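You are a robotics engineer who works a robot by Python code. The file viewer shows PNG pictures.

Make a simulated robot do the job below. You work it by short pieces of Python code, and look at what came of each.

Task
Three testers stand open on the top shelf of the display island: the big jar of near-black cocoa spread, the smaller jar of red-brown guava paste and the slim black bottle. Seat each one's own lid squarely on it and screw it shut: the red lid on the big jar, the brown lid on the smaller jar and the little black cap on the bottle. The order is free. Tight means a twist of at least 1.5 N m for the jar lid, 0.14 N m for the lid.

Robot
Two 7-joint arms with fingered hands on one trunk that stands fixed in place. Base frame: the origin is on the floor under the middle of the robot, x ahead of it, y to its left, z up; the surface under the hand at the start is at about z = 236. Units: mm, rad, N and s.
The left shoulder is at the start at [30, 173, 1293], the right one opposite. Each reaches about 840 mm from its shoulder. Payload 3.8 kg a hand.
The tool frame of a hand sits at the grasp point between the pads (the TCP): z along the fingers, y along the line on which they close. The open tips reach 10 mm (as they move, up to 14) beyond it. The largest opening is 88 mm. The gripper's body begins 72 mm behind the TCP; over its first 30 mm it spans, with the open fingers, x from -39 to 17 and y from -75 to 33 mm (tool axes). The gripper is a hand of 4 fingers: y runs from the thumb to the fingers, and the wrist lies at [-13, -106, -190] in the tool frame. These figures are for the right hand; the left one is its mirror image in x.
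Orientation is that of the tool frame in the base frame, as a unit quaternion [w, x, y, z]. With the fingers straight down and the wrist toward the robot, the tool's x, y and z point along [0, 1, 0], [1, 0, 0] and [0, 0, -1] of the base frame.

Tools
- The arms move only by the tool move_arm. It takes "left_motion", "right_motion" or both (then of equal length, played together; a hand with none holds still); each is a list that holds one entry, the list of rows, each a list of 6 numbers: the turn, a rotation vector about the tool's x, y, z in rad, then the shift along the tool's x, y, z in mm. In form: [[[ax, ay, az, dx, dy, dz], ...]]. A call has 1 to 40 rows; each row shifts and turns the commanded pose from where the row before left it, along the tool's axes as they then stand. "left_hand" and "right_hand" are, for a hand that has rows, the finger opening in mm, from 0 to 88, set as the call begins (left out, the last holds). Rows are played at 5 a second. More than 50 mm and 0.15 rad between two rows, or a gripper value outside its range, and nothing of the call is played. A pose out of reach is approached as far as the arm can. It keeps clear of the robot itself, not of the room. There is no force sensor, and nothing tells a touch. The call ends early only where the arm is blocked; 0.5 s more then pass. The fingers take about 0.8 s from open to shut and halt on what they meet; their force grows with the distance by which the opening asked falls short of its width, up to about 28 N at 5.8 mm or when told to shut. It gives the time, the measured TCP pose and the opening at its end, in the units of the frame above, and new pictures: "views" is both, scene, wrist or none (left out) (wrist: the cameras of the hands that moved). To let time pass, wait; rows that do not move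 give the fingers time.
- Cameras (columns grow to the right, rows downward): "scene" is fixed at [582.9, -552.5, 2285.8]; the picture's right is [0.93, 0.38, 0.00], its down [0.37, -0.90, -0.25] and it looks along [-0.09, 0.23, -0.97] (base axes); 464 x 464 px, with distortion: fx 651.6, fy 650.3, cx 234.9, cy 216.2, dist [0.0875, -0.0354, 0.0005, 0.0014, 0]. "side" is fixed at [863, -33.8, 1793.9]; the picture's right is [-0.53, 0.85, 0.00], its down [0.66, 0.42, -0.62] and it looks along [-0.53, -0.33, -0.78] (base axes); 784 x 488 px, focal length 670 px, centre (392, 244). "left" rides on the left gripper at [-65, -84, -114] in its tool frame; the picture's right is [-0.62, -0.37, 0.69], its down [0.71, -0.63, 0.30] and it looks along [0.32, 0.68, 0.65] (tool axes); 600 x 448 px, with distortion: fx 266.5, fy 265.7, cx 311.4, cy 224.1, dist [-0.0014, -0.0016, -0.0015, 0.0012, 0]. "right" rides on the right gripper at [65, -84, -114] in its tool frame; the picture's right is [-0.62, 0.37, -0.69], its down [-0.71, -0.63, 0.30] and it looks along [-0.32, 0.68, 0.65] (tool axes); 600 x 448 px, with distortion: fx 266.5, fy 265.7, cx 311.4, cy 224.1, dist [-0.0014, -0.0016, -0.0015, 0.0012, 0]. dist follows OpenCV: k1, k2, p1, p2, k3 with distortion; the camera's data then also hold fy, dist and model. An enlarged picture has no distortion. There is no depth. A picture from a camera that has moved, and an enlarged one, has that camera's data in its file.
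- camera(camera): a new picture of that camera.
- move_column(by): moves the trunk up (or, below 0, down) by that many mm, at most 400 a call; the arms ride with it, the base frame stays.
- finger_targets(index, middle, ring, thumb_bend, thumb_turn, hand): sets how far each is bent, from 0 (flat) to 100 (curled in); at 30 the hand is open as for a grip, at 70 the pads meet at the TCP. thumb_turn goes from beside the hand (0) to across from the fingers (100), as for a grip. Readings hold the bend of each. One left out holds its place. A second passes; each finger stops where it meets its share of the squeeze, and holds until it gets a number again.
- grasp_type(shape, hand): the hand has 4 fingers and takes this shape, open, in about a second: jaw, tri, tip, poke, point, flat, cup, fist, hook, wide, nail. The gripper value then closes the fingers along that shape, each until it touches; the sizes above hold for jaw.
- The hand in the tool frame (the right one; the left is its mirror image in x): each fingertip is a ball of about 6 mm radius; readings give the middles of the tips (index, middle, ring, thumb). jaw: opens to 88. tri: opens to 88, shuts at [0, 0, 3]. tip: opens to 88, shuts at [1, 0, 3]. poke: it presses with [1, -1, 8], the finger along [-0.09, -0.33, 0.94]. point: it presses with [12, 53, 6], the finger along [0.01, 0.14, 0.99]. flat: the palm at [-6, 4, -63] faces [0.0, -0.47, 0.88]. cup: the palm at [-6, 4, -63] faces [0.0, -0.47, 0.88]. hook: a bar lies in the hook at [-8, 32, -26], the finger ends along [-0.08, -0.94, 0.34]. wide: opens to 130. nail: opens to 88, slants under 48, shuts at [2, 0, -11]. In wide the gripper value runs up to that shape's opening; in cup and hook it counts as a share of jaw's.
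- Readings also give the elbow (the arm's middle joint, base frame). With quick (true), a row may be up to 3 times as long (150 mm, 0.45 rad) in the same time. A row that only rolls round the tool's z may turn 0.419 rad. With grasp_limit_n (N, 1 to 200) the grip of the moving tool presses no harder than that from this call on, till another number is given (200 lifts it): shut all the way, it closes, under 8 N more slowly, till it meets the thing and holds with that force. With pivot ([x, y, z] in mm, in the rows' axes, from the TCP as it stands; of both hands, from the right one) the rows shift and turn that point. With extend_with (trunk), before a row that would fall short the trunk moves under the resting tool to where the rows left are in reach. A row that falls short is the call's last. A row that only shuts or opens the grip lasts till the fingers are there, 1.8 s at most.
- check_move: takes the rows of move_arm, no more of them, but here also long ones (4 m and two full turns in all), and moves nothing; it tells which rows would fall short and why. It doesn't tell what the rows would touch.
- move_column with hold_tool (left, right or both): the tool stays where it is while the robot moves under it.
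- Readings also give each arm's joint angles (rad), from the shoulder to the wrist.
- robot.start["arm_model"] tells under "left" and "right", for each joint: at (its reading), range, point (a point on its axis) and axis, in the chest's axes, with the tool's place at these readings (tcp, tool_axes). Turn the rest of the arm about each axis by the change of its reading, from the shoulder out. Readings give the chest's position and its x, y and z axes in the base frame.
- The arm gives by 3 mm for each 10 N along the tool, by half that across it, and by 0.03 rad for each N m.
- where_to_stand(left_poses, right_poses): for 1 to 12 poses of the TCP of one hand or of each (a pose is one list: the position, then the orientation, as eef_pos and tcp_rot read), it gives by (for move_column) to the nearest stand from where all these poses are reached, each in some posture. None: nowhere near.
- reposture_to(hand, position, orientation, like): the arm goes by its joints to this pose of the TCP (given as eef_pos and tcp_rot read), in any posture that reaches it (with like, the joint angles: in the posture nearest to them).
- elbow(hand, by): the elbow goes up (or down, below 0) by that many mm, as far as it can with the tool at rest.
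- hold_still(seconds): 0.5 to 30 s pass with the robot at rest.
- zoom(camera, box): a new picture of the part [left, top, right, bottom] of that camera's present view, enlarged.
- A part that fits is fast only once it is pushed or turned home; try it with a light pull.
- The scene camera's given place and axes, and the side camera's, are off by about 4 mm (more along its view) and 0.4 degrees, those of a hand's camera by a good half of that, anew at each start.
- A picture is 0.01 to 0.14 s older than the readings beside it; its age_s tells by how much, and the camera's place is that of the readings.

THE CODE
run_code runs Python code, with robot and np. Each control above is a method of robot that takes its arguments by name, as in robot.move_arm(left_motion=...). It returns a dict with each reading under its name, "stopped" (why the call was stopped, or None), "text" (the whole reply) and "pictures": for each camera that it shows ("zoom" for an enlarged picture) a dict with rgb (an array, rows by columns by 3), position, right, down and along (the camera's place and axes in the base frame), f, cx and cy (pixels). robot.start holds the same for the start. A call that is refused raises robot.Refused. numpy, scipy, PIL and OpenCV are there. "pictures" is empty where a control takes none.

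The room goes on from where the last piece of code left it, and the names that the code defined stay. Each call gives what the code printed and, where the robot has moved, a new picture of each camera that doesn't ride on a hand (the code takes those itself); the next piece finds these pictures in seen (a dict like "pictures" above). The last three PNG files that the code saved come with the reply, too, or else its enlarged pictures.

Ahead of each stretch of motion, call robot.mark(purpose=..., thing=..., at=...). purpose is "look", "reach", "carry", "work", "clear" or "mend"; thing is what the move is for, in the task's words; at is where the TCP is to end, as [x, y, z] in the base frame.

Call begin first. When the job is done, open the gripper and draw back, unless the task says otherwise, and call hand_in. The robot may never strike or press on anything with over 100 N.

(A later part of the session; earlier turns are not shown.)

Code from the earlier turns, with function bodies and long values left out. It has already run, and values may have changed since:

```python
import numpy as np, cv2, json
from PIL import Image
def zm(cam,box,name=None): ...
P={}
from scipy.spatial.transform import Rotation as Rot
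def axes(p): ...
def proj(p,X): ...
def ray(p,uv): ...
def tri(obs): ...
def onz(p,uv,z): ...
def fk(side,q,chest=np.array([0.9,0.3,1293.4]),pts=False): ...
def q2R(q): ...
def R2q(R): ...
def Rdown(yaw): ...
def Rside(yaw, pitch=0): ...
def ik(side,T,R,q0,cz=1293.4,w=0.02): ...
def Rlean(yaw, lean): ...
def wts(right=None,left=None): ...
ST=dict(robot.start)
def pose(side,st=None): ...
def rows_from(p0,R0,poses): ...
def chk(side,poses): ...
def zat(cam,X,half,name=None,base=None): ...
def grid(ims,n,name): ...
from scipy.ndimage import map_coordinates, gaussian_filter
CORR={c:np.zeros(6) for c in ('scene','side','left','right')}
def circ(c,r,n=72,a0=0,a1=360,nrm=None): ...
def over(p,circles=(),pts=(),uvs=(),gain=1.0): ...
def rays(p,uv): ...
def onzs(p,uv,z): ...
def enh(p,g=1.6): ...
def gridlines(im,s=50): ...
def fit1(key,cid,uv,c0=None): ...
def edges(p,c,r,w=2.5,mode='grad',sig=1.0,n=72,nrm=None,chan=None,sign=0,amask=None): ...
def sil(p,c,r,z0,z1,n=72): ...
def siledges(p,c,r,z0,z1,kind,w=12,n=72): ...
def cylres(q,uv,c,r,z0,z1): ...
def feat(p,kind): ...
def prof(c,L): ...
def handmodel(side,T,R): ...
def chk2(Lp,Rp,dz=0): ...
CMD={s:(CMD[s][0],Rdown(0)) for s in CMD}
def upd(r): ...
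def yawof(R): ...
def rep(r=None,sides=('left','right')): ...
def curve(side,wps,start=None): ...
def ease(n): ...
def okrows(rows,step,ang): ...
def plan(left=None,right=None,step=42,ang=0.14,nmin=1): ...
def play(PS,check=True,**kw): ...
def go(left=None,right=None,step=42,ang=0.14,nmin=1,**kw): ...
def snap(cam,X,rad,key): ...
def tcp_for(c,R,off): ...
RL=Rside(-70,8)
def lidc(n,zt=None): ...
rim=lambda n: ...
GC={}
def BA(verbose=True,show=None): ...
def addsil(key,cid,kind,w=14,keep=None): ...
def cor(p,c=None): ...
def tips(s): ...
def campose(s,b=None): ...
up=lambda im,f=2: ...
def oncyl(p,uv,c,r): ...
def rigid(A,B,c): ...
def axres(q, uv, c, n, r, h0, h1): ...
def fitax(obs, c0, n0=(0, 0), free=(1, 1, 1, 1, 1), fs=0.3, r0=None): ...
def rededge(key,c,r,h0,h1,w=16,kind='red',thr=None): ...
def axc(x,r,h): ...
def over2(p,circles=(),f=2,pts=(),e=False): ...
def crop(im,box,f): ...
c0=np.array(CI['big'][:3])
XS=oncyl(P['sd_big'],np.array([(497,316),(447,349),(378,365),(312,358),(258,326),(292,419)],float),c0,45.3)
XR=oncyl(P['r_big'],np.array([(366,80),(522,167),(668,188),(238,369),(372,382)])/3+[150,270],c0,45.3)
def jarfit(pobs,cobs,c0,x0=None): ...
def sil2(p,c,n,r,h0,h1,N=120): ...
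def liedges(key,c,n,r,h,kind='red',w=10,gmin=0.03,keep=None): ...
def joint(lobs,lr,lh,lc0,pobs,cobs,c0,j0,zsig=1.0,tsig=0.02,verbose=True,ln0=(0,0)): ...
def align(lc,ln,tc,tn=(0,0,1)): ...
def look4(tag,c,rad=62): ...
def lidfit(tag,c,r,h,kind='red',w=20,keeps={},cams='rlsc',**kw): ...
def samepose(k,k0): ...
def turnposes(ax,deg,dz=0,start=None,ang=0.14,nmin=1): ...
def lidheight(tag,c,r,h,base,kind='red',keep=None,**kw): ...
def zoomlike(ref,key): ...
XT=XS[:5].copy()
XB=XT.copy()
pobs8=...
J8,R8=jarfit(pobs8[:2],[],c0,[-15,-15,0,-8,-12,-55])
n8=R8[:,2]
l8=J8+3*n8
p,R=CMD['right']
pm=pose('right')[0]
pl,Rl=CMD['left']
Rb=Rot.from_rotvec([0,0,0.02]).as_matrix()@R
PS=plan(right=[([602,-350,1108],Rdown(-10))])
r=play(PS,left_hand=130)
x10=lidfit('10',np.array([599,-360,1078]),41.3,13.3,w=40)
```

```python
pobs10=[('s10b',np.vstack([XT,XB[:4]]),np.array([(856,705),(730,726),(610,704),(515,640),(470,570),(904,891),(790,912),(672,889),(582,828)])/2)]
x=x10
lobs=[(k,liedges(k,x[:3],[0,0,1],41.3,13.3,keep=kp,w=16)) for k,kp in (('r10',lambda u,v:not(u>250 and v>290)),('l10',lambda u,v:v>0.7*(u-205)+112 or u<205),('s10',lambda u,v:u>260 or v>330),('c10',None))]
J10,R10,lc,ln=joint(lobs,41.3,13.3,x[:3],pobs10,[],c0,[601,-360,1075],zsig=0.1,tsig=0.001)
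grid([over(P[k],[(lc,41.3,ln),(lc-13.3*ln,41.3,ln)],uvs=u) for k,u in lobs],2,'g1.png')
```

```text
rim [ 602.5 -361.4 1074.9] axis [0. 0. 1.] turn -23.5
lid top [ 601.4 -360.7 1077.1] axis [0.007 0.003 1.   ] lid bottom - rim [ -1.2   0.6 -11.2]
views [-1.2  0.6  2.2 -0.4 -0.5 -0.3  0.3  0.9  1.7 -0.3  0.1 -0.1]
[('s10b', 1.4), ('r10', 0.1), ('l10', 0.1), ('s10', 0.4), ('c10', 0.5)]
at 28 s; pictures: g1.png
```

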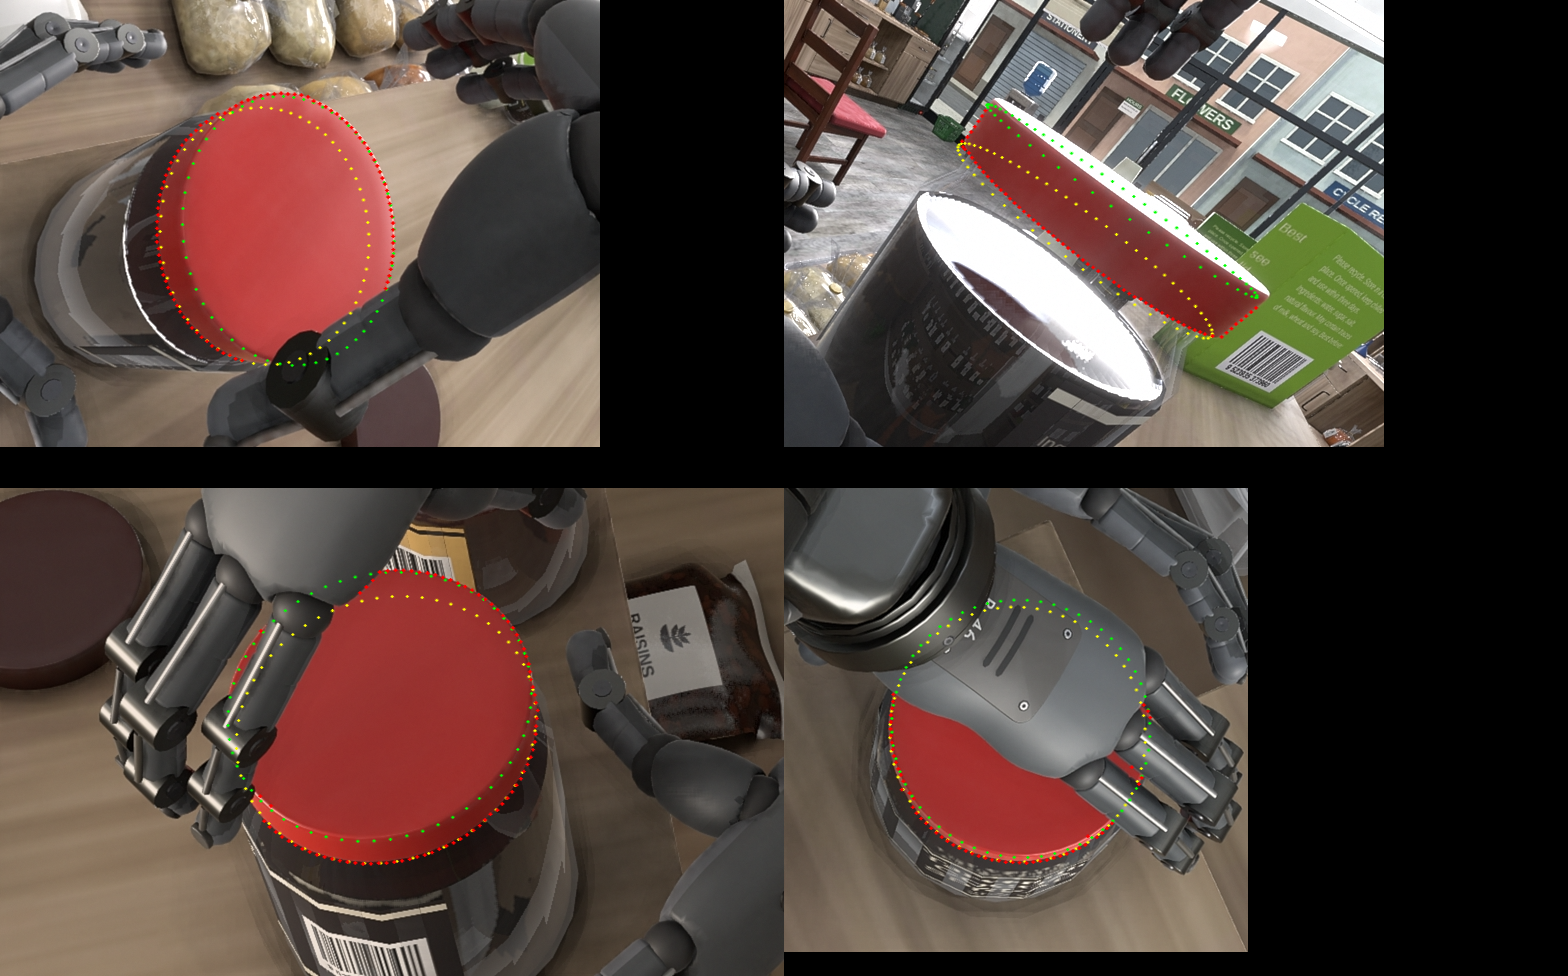

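```python
CORR['left'][:3]+=[-1.0,0.25,2.1]
for g in GC:
    if g[0]=='left': GC[g][:3]-=[-1.0,0.25,2.1]
def planeview(p,T,R,x=0,lim=(-110,110,-130,60),s=4):
    ys=np.arange(lim[0],lim[1],1/s);zs=np.arange(lim[3],lim[2],-1/s);Y,Zz=np.meshgrid(ys,zs)
    X=T+np.stack([np.full(Y.size,x),Y.ravel(),Zz.ravel()],1)@R.T;uv=(proj(cor(p),X)-0.5).astype(np.float32)
    im=cv2.remap(p['rgb'],uv[:,0].reshape(Y.shape),uv[:,1].reshape(Y.shape),cv2.INTER_CUBIC)
    im=np.clip((im/255.)**(1/1.4)*255,0,255).astype(np.uint8)
    for y in range(-100,101,20):
        for z in range(-120,61,20):
            u=(int((y-lim[0])*s),int((lim[3]-z)*s));cv2.drawMarker(im,u,(0,255,255),cv2.MARKER_CROSS,6,1)
            if y==-100 or z==-120: cv2.putText(im,f'{y},{z}',(u[0]+2,u[1]-3),0,0.35,(255,255,0))
    return im
def tocirc(im,c,r,col=(0,255,0),lim=(-110,110,-130,60),s=4): cv2.circle(im,(int((c[0]-lim[0])*s),int((lim[3]-c[1])*s)),int(r*s),col,1,cv2.LINE_AA);return im
snap('side',[585,-300,1010],95,'s10h')
T,R=pose('left'); im=planeview(P['s10h'],T,R,0)
tocirc(im,(0,-15),44.5)
pl0,Rl0=np.array([603.0,-337.4,1006.8]),RL
im2=tocirc(planeview(P['s4_big'],pl0,Rl0,0),(Rl0.T@(np.array([600,-336,1008])-pl0))[1:],44.5)
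grid([im,im2],2,'g1.png')
```

```text
at 28 s; pictures: g1.png
```

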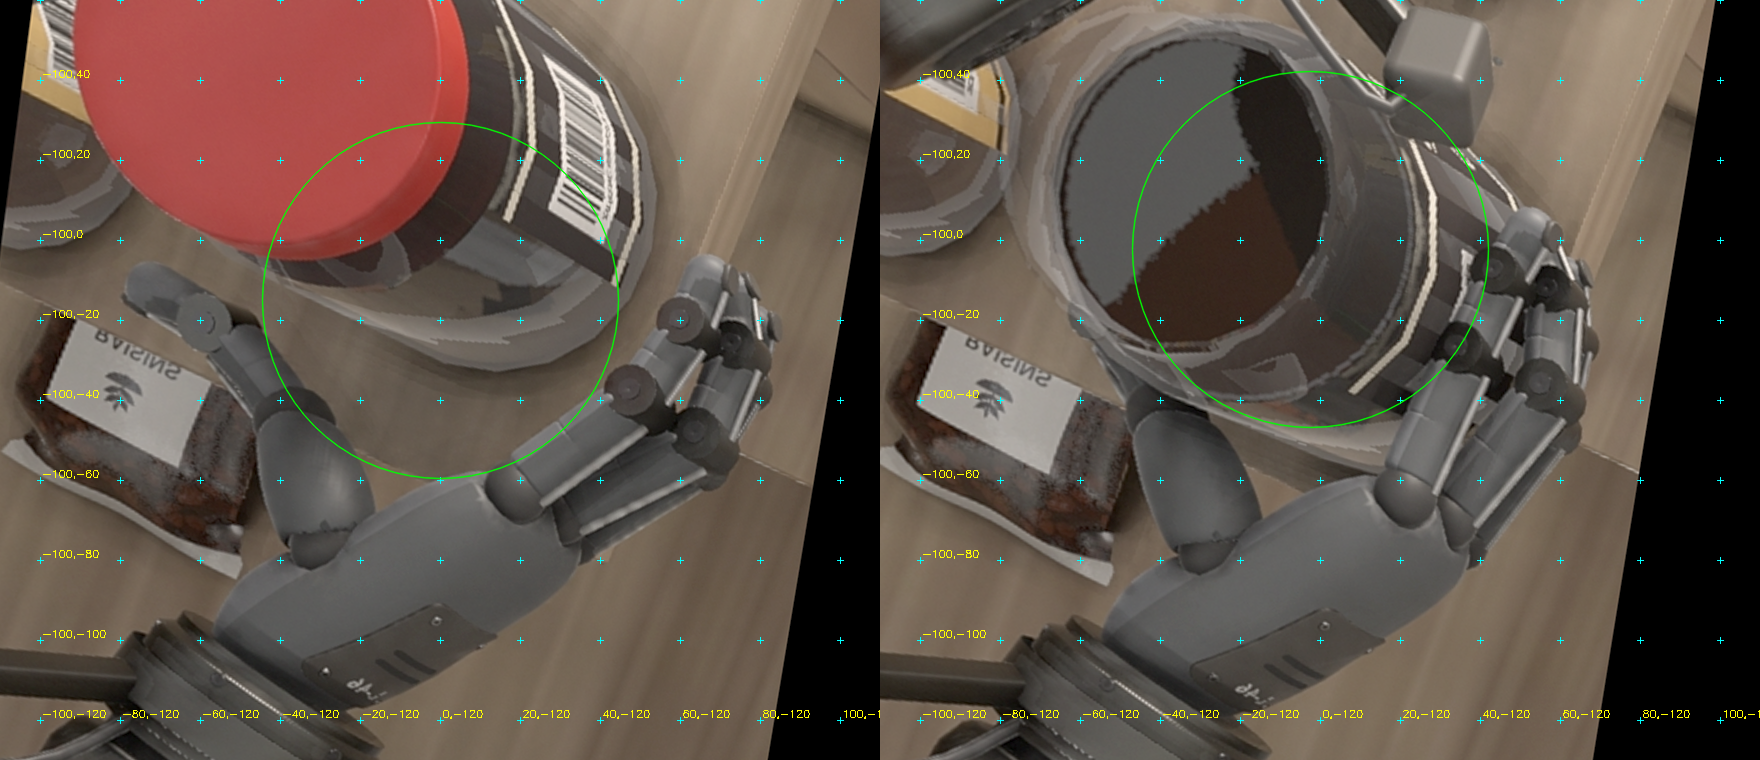

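```python
Jn=np.array([601.8,-361.0])
RL2=Rside(-82,3); pL2=tcp_for([Jn[0],Jn[1],1022],RL2,[0,0,-4])
robot.mark(purpose='mend',thing='big jar',at=[float(v) for v in pL2.round(0)])
r=go(left=[(pL2,RL2)],step=15,ang=0.08,left_hand=116); rep(r,('left',))
r=play({'left':[CMD['left']]},left_hand=0); rep(r,('left',))
look4('11',[Jn[0],Jn[1],1078]);snap('side',[600,-350,1020],85,'s11b')
grid([P[k+'11']['rgb'] for k in 'rl']+[P['s11b']['rgb']],2,'g1.png')
```

```text
t 29.6 stopped: None
left [ 601.3 -362.9 1022.6] err [-1.1  2.1  0.8] rot err(base) [-0.0007  0.0063  0.0007] w 118.2 bend [21.0, 21.0, 19.0, 0.0, 100.0]
   tips [[-4.6, 63.2, -7.0], [9.5, 63.9, -5.6], [23.4, 64.4, -9.0], [-0.5, -64.4, -7.4]] q [-0.775, 1.627, -0.412, 0.911, -0.099, -0.688, 1.775] elbow [271.8, -43.2, 1187.9]
chest [-0.5, 0.2, 1163.9]
t 31.3 stopped: None
left [ 602.8 -361.1 1023. ] err [0.4 3.9 1.2] rot err(base) [-0.0005  0.0043  0.0027] w 85.9 bend [27.0, 35.0, 34.0, 18.0, 98.0]
   tips [[-5.5, 52.6, 1.4], [9.1, 45.5, 2.7], [22.6, 45.5, 0.4], [-0.3, -55.4, -0.3]] q [-0.773, 1.627, -0.414, 0.913, -0.099, -0.691, 1.775] elbow [271.5, -46.8, 1189.5]
chest [-0.4, 0.7, 1163.9]
at 31 s; pictures: scene, side, g1.png
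```

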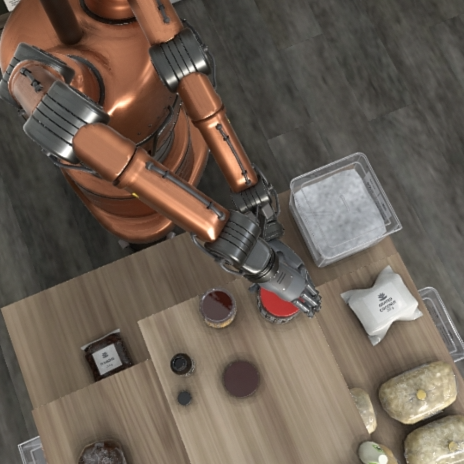

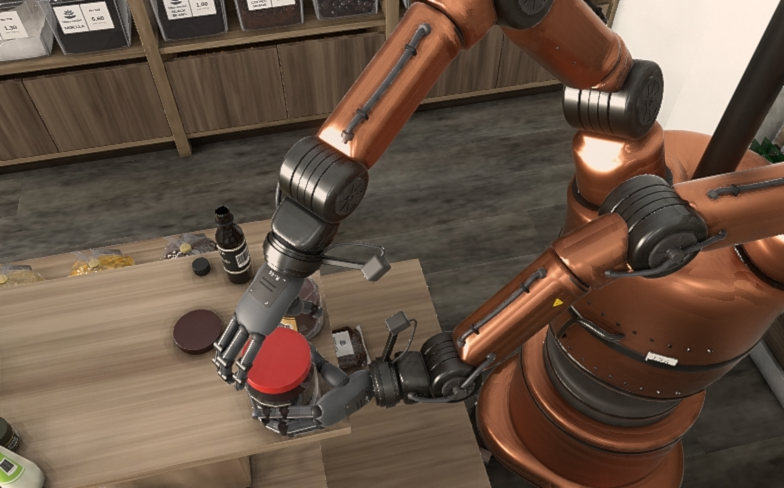

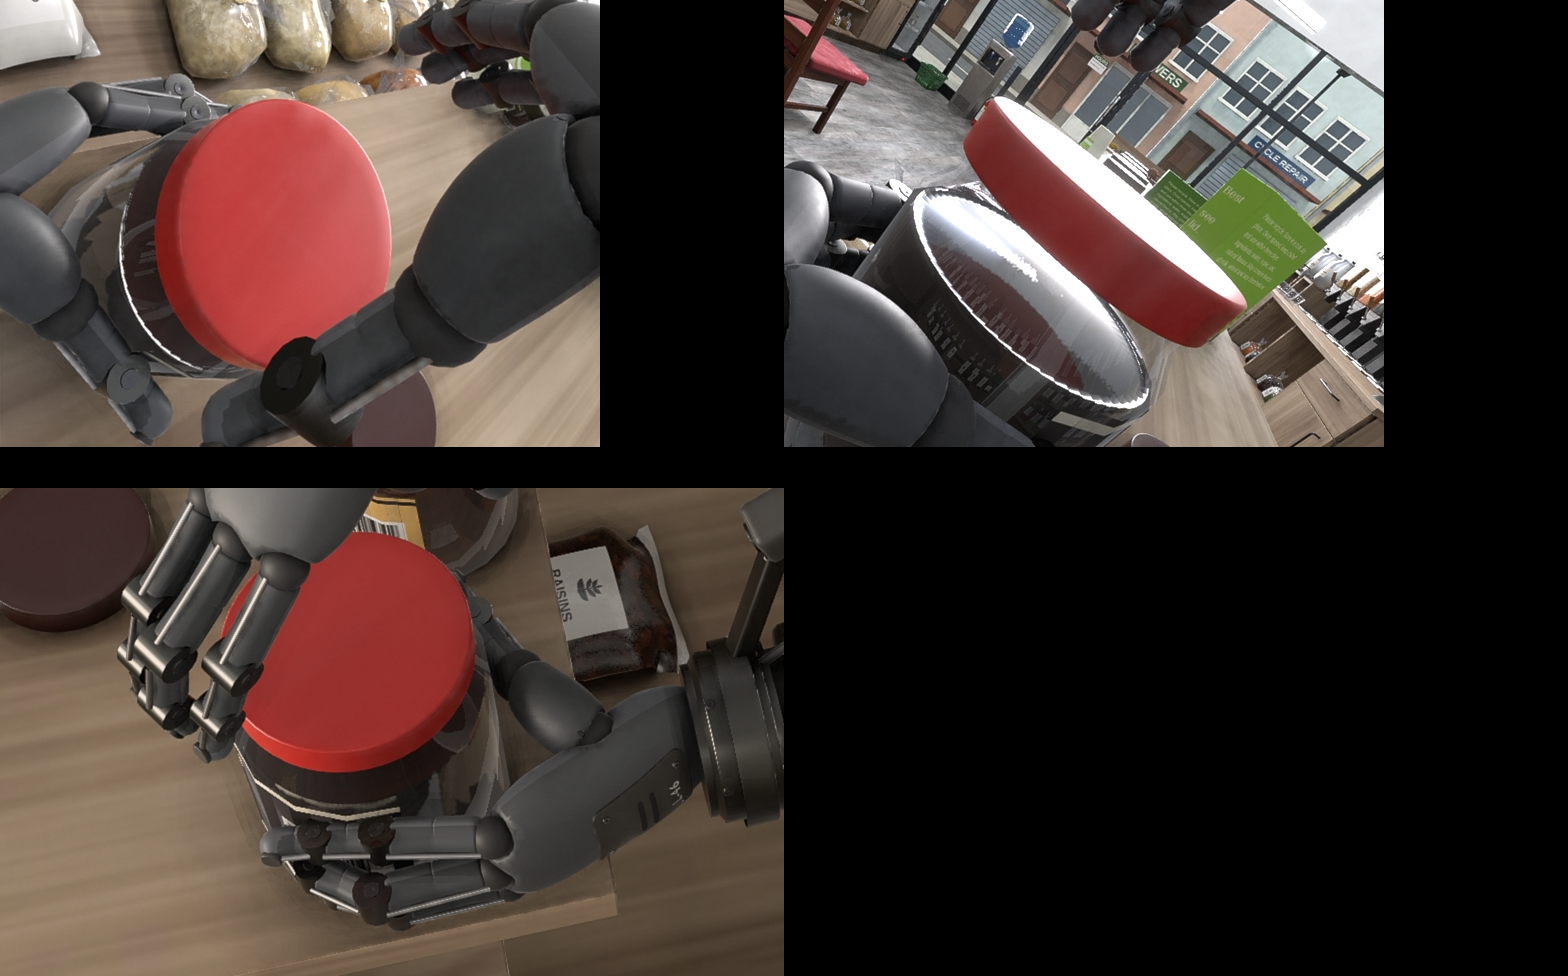

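```python
RL3=Rside(-61,3); pL3=tcp_for([601,-340,1021.5],RL3,[0,-2,0])
pl,Rl=CMD['left']
robot.mark(purpose='mend',thing='big jar',at=[float(v) for v in pL3.round(0)])
r=go(left=[((pl+pL3)/2+[0,0,3],Rside(-71.5,3)),(pL3,RL3)],right=[(tcp_for([601,-340,1100],Rdown(-10),[-4.5,-2,0]),Rdown(-10))],step=10,ang=0.07,right_hand=100); rep(r)
look4('12',[601,-340,1078]);snap('side',[600,-340,1020],75,'s12b')
x12=lidfit('12',np.array([600,-340,1077]),41.3,13.3,w=30,keeps={'l':lambda u,v:v>0.7*(u-205)+112 or u<205})
grid([over(P[k+'12'],[axc(x12,41.3,0),axc(x12,41.3,-13.3)]) for k in 'rlsc']+[P['s12b']['rgb']],2,'g1.png')
```

```text
t 33.4 stopped: None
left [ 602.2 -340.2 1023.4] err [-0.5 -1.2  1.9] rot err(base) [-0.0084 -0.0063 -0.0039] w 80.7 bend [30.0, 35.0, 35.0, 36.0, 98.0]
   tips [[-4.8, 49.1, 1.9], [10.0, 43.8, 3.3], [22.6, 44.8, 0.3], [1.1, -48.3, 2.4]] q [-0.941, 1.621, -0.464, 1.042, 0.63, -0.761, 1.344] elbow [233.4, -77.9, 1204.3]
right [ 604.4 -337.4 1102.1] err [ 0.6 -1.5  2.1] rot err(base) [ 0.      0.     -0.0024] w 100.5 bend [27.0, 26.0, 25.0, 7.0, 98.0]
   tips [[4.8, 54.6, -1.4], [-9.5, 56.5, 0.1], [-22.4, 57.2, -3.3], [0.0, -56.0, -2.3]] q [0.101, 0.527, -0.168, 1.457, -0.365, 0.45, 0.115] elbow [220.0, -289.3, 1401.0]
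chest [-0.5, 0.0, 1163.7]
lid top [ 602.   -340.73 1076.03] tilt% [ 4.67 -3.89] [('r12', 0.74, 0.01), ('l12', 0.76, -0.29), ('s12', 0.74, 0.37), ('c12', 0.23, 0.09)]
at 33 s; pictures: scene, side, g1.png
```

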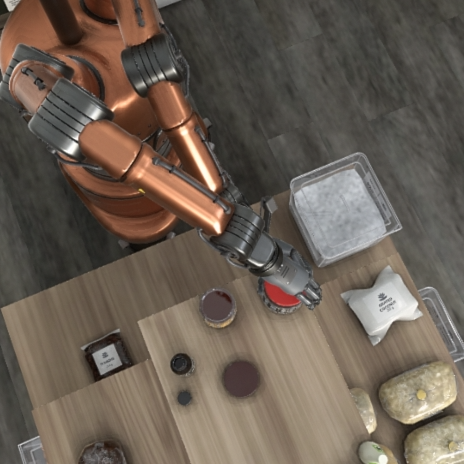

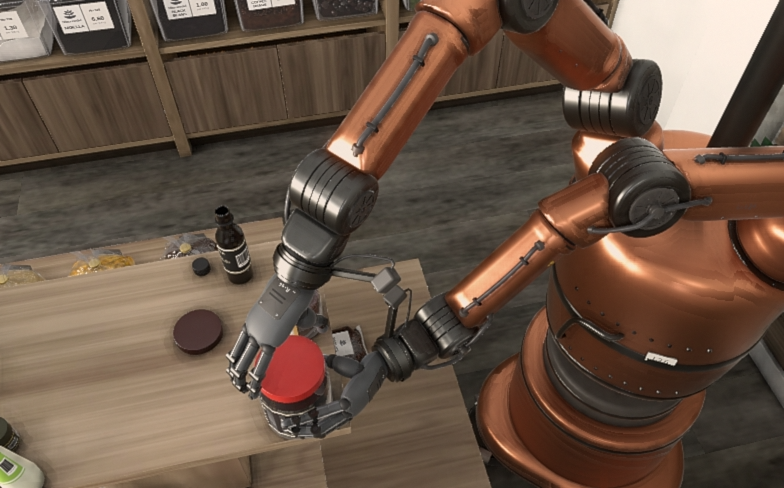

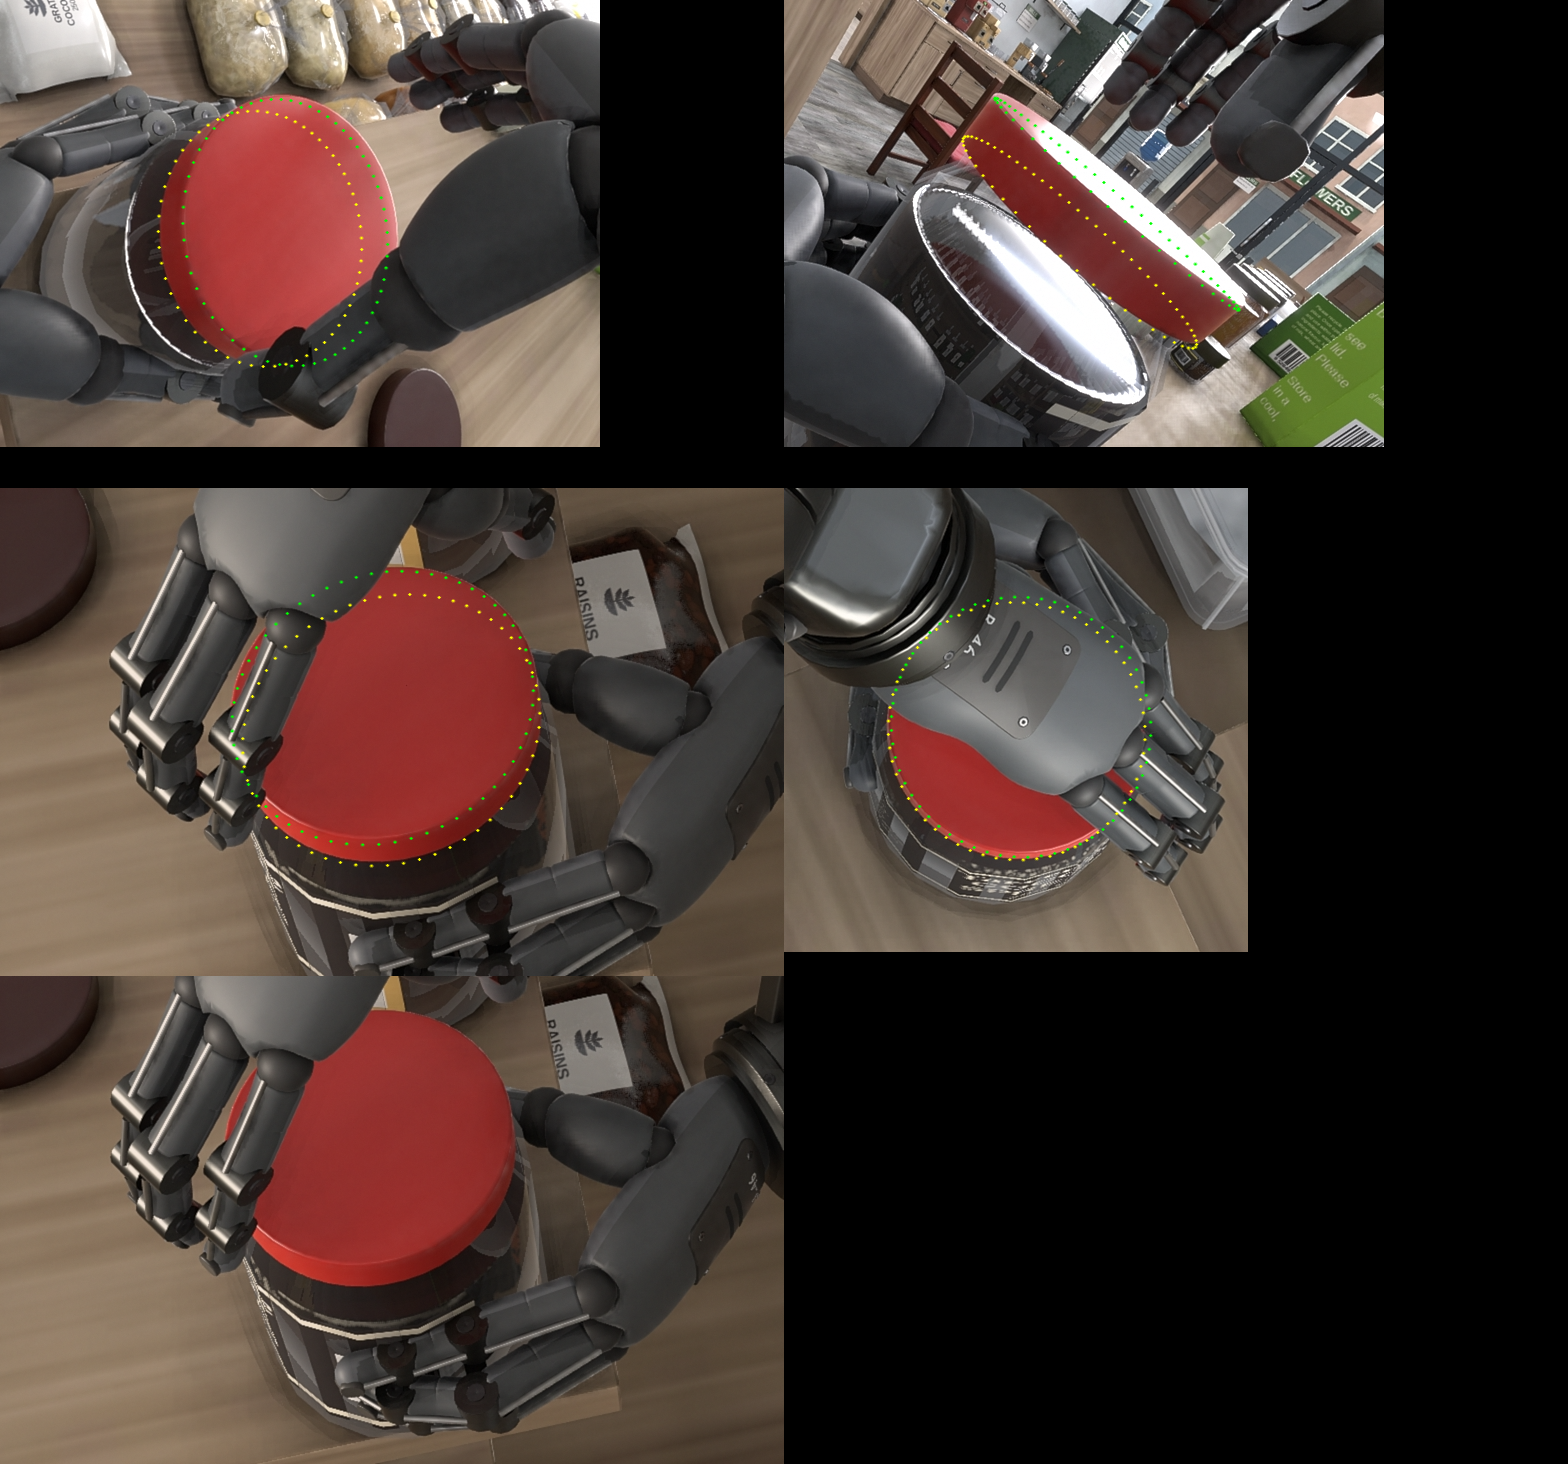

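```python
x12=lidfit('12',np.array([601.5,-340.5,1077.5]),41.3,13.3,w=16,cams='rsc',keeps={'r':lambda u,v:not(u>220 and v>300)})
AX=x12[:3].copy()
Rg=Rdown(-10); pg=tcp_for([AX[0],AX[1],1072.3],Rg,[-4.5,-2,0])
robot.mark(purpose='reach',thing='red lid',at=[float(v) for v in pg.round(0)])
r=go(right=[(pg,Rg)],step=16,right_hand=94)
r=play({'right':[CMD['right']]},right_hand=0); rep(r)
look4('13',AX)
grid([P[k+'13']['rgb'] for k in 'rlsc'],2,'g1.png')
```

```text
lid top [ 601.9  -339.85 1078.66] tilt% [0.98 1.73] [('r12', 0.17, 0.02), ('s12', 0.24, 0.22), ('c12', 0.61, 0.5)]
t 36.1 stopped: None
left [ 603.  -338.3 1023.2] err [0.3 0.7 1.7] rot err(base) [-0.0043 -0.0023  0.0013] w 80.3 bend [31.0, 35.0, 35.0, 37.0, 98.0]
   tips [[-5.4, 48.8, 1.8], [8.7, 43.5, 4.5], [23.6, 45.1, 0.8], [0.9, -48.1, 0.5]] q [-0.941, 1.62, -0.463, 1.044, 0.637, -0.756, 1.337] elbow [235.1, -79.9, 1203.1]
right [ 605.7 -335.2 1075.5] err [1.  0.6 3.2] rot err(base) [0.0018 0.0041 0.0004] w 74.3 bend [38.0, 37.0, 40.0, 37.0, 97.0]
   tips [[4.9, 39.5, 4.0], [-10.3, 41.6, 3.2], [-23.6, 39.4, 0.1], [0.6, -48.0, 1.6]] q [0.11, 0.562, -0.18, 1.487, -0.37, 0.386, 0.126] elbow [229.7, -286.4, 1391.1]
chest [0.8, -0.1, 1162.3]
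at 36 s; pictures: scene, side, g1.png
```

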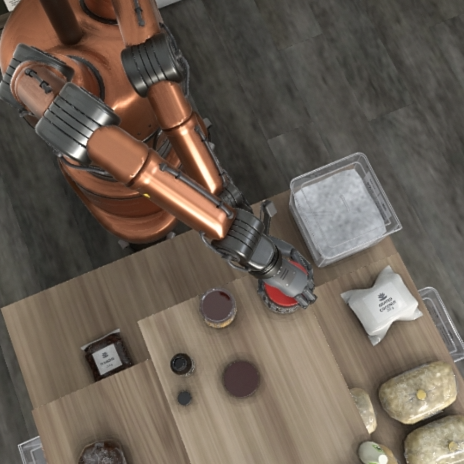

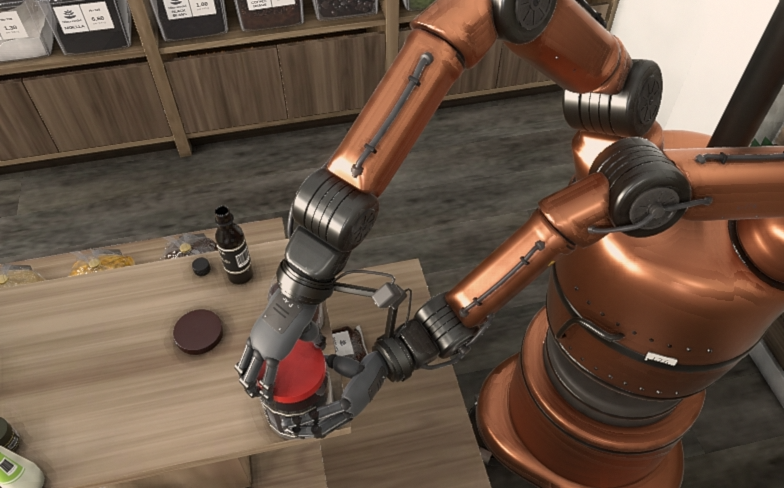

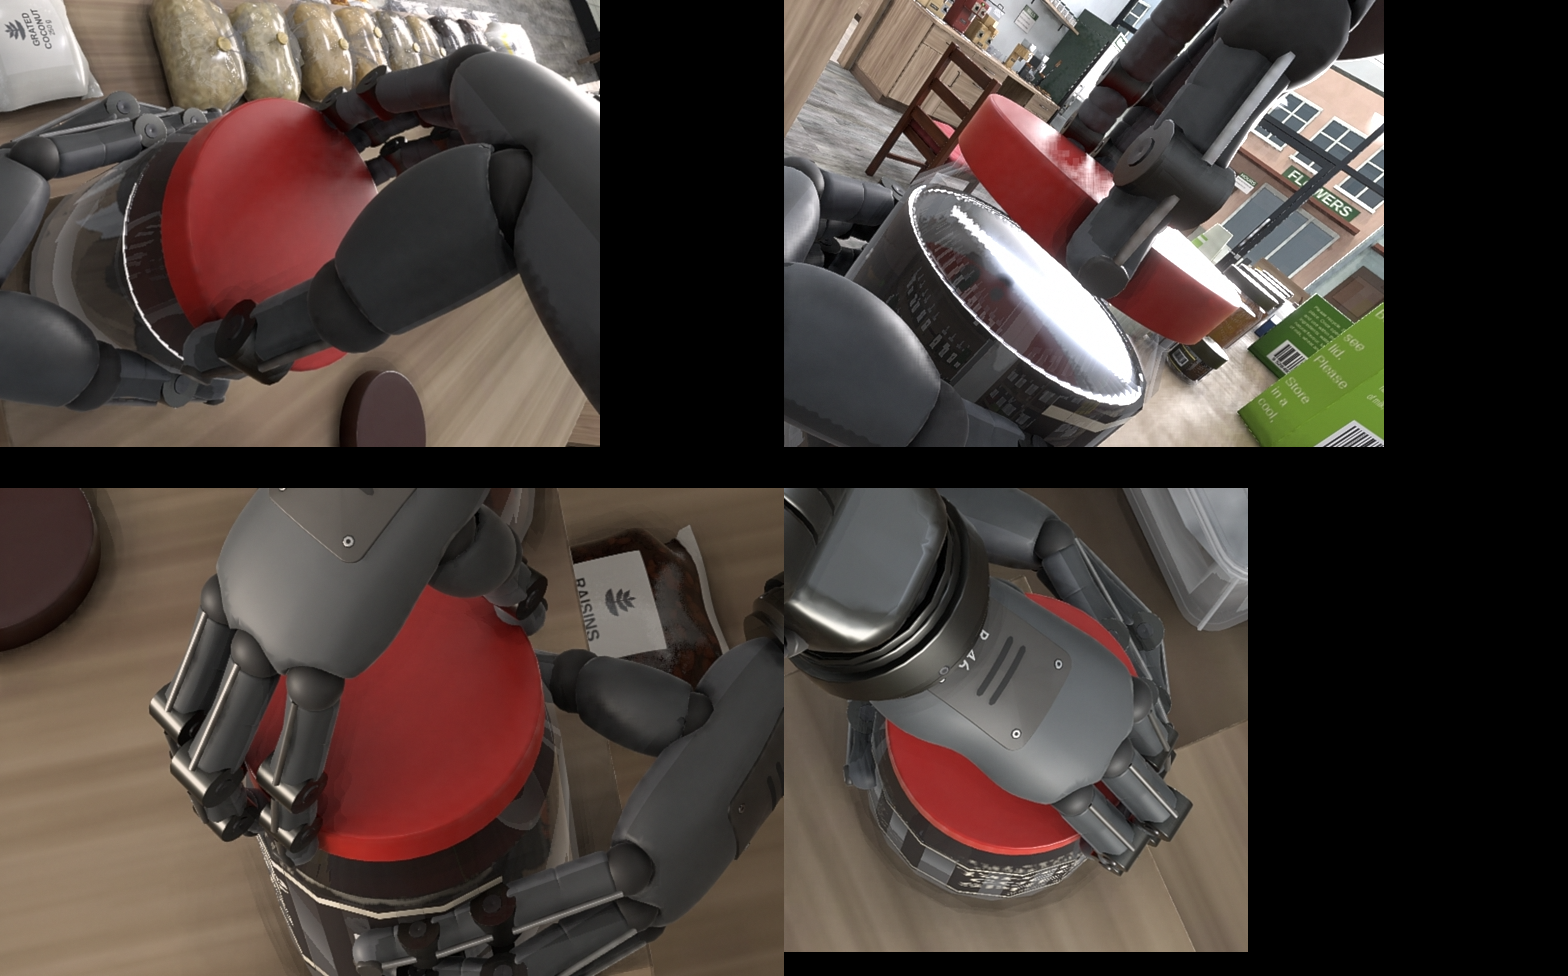

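```python
def lag(s):
    p,R=pose(s);pc,Rc=CMD[s];return p-pc,Rot.from_matrix(R@Rc.T).as_rotvec()
def line(tag):
    (er,wr),(el,wl)=lag('right'),lag('left')
    print(tag,'R',er.round(1),wr.round(3),'L',el.round(1),wl.round(3),'| Nm R %.2f L %.2f'%((wr[2]-B0[0])/0.03,-(wl[2]-B0[1])/0.03),ST['right_bend'],ST['left_bend'])
    return (wr[2]-B0[0])/0.03,-(wl[2]-B0[1])/0.03,el
B0=[lag('right')[1][2],lag('left')[1][2]]
robot.mark(purpose='work',thing='red lid',at=[float(v) for v in CMD['right'][0].round(0)])
line('0');tot=0;hist=[]
for d in (5,3,3,3):
    r=play({'right':turnposes(AX,-d,-0.4)});tot+=d
    tr,tl,el=line(str(tot));hist.append(tr)
    if tr>1.9 or (len(hist)>1 and tr<hist[-2]-0.1): break
rep(r)
look4('14',AX)
grid([P[k]['rgb'] for k in ('r13','r14','s13','s14','l13','l14')],2,'g1.png')
```

```text
0 R [1.  0.6 3.2] [0.002 0.004 0.   ] L [0.3 0.7 1.7] [-0.004 -0.002  0.001] | Nm R 0.00 L -0.00 [38.0, 37.0, 40.0, 37.0, 97.0] [31.0, 35.0, 35.0, 37.0, 98.0]
5 R [-0.4  1.5  3. ] [ 0.004 -0.002  0.011] L [0.2 0.7 1.6] [-0.006 -0.001 -0.004] | Nm R 0.35 L 0.17 [38.0, 37.0, 40.0, 37.0, 100.0] [32.0, 35.0, 35.0, 37.0, 98.0]
8 R [-0.6  1.4  3.5] [-0.004  0.005  0.02 ] L [0.3 0.7 1.6] [-0.009 -0.001 -0.011] | Nm R 0.67 L 0.40 [39.0, 37.0, 40.0, 37.0, 100.0] [31.0, 36.0, 35.0, 37.0, 98.0]
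11 R [-0.9  1.6  3.8] [0.004 0.005 0.036] L [0.1 0.6 1.6] [-0.008 -0.003 -0.019] | Nm R 1.17 L 0.68 [39.0, 37.0, 39.0, 37.0, 100.0] [31.0, 36.0, 35.0, 37.0, 98.0]
14 R [0.1 2.7 4.7] [-0.    -0.     0.035] L [0.1 0.3 1.5] [-0.008 -0.005 -0.023] | Nm R 1.14 L 0.82 [39.0, 37.0, 39.0, 37.0, 97.0] [32.0, 36.0, 35.0, 37.0, 98.0]
t 38.9 stopped: None
left [ 602.8 -338.7 1023. ] err [0.1 0.3 1.5] rot err(base) [-0.0079 -0.0047 -0.0235] w 78.9 bend [32.0, 36.0, 35.0, 37.0, 98.0]
   tips [[-6.1, 47.8, 3.6], [9.2, 43.5, 3.7], [22.5, 43.8, 0.8], [0.5, -50.1, 1.0]] q [-0.932, 1.616, -0.464, 1.049, 0.583, -0.754, 1.379] elbow [232.6, -77.2, 1201.8]
right [ 605.7 -333.9 1075.4] err [0.1 2.7 4.7] rot err(base) [-0.     -0.      0.0346] w 74.1 bend [39.0, 37.0, 39.0, 37.0, 97.0]
   tips [[5.8, 39.1, 4.6], [-8.7, 42.0, 3.0], [-24.0, 40.4, 0.4], [-1.0, -47.8, 0.6]] q [-0.11, 0.604, -0.442, 1.503, -0.426, 0.377, 0.445] elbow [238.1, -249.4, 1396.5]
chest [0.7, 0.3, 1162.3]
at 39 s; pictures: scene, side, g1.png
```

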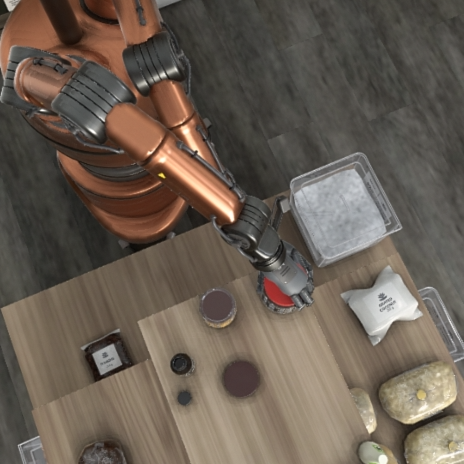

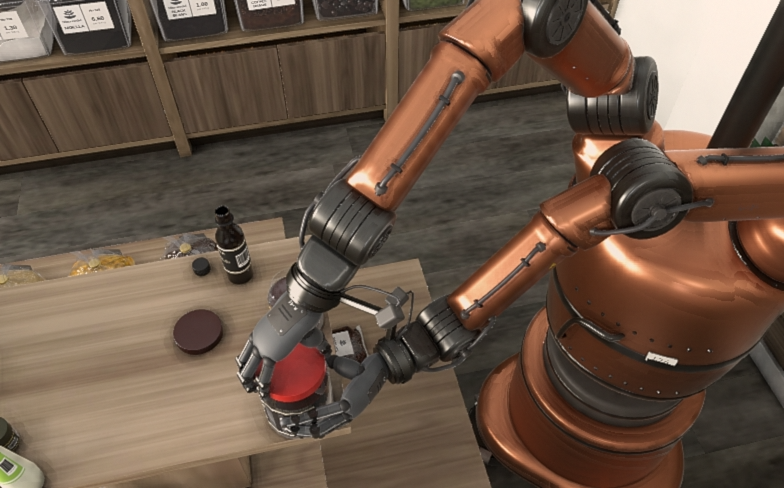

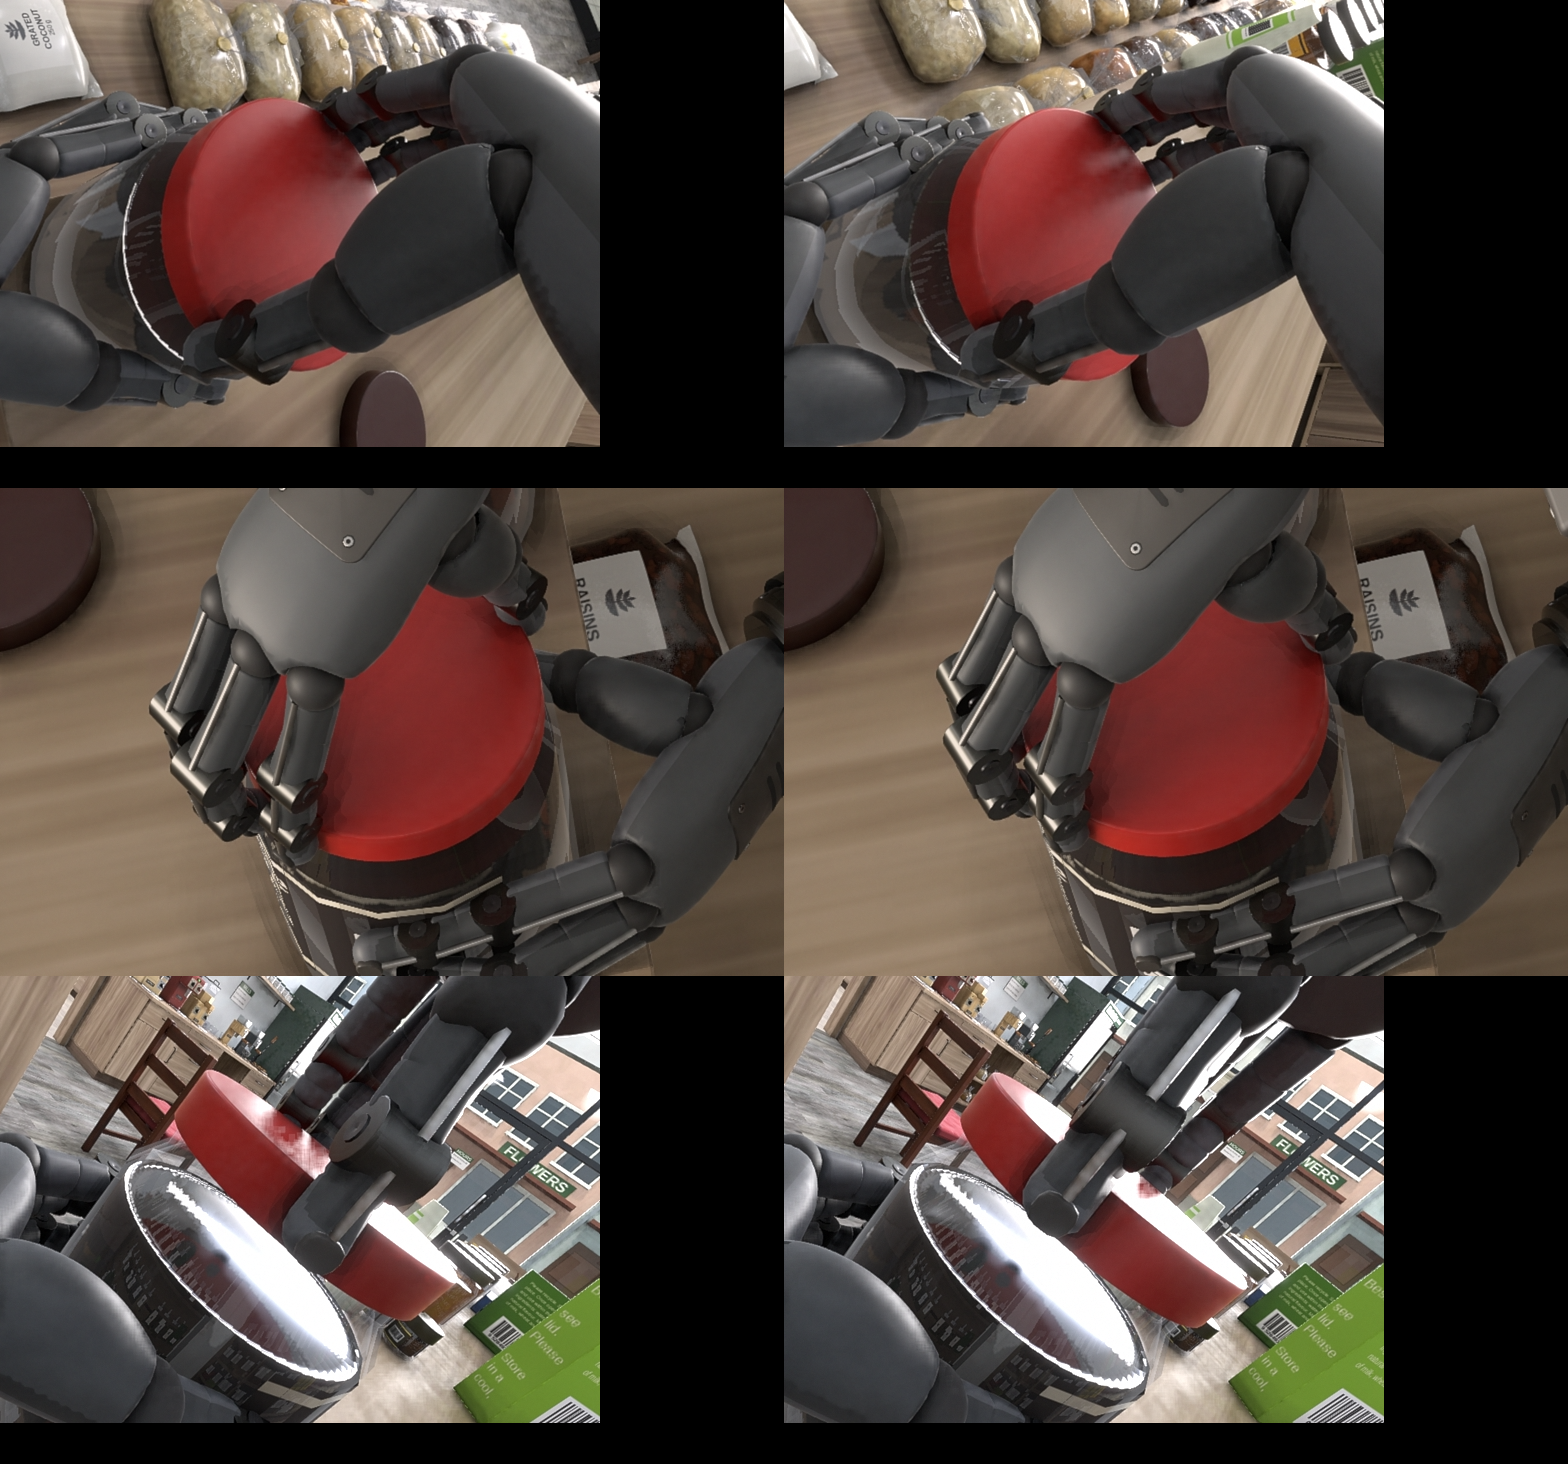

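```python
def hp(p,ch=0,s1=2.5,s2=14,g=14):
    im=p['rgb'].astype(float)[:,:,ch] if isinstance(ch,int) else p['rgb'].astype(float)@np.array(ch)
    d=gaussian_filter(im,s1)-gaussian_filter(im,s2); return np.repeat(np.clip(128+g*d,0,255).astype(np.uint8)[:,:,None],3,2)
T,R=pose('right')
snap('right',AX+R@[22,-5,0],24,'r14t');snap('side',AX+[15,20,0],30,'s14t');snap('left',AX+[-38,-5,-7],20,'l14t')
grid([P['r14t']['rgb'],hp(P['r14t'],g=40),P['s14t']['rgb'],hp(P['s14t'],g=60),P['l14t']['rgb'],hp(P['l14t'],g=40)],2,'g1.png')
grid([hp(P['r13'],s1=1.5,s2=8,g=40),hp(P['r14'],s1=1.5,s2=8,g=40),hp(P['s13'],s1=1.5,s2=8,g=60),hp(P['s14'],s1=1.5,s2=8,g=60)],2,'g2.png')
```

```text
at 39 s; pictures: g1.png, g2.png
```

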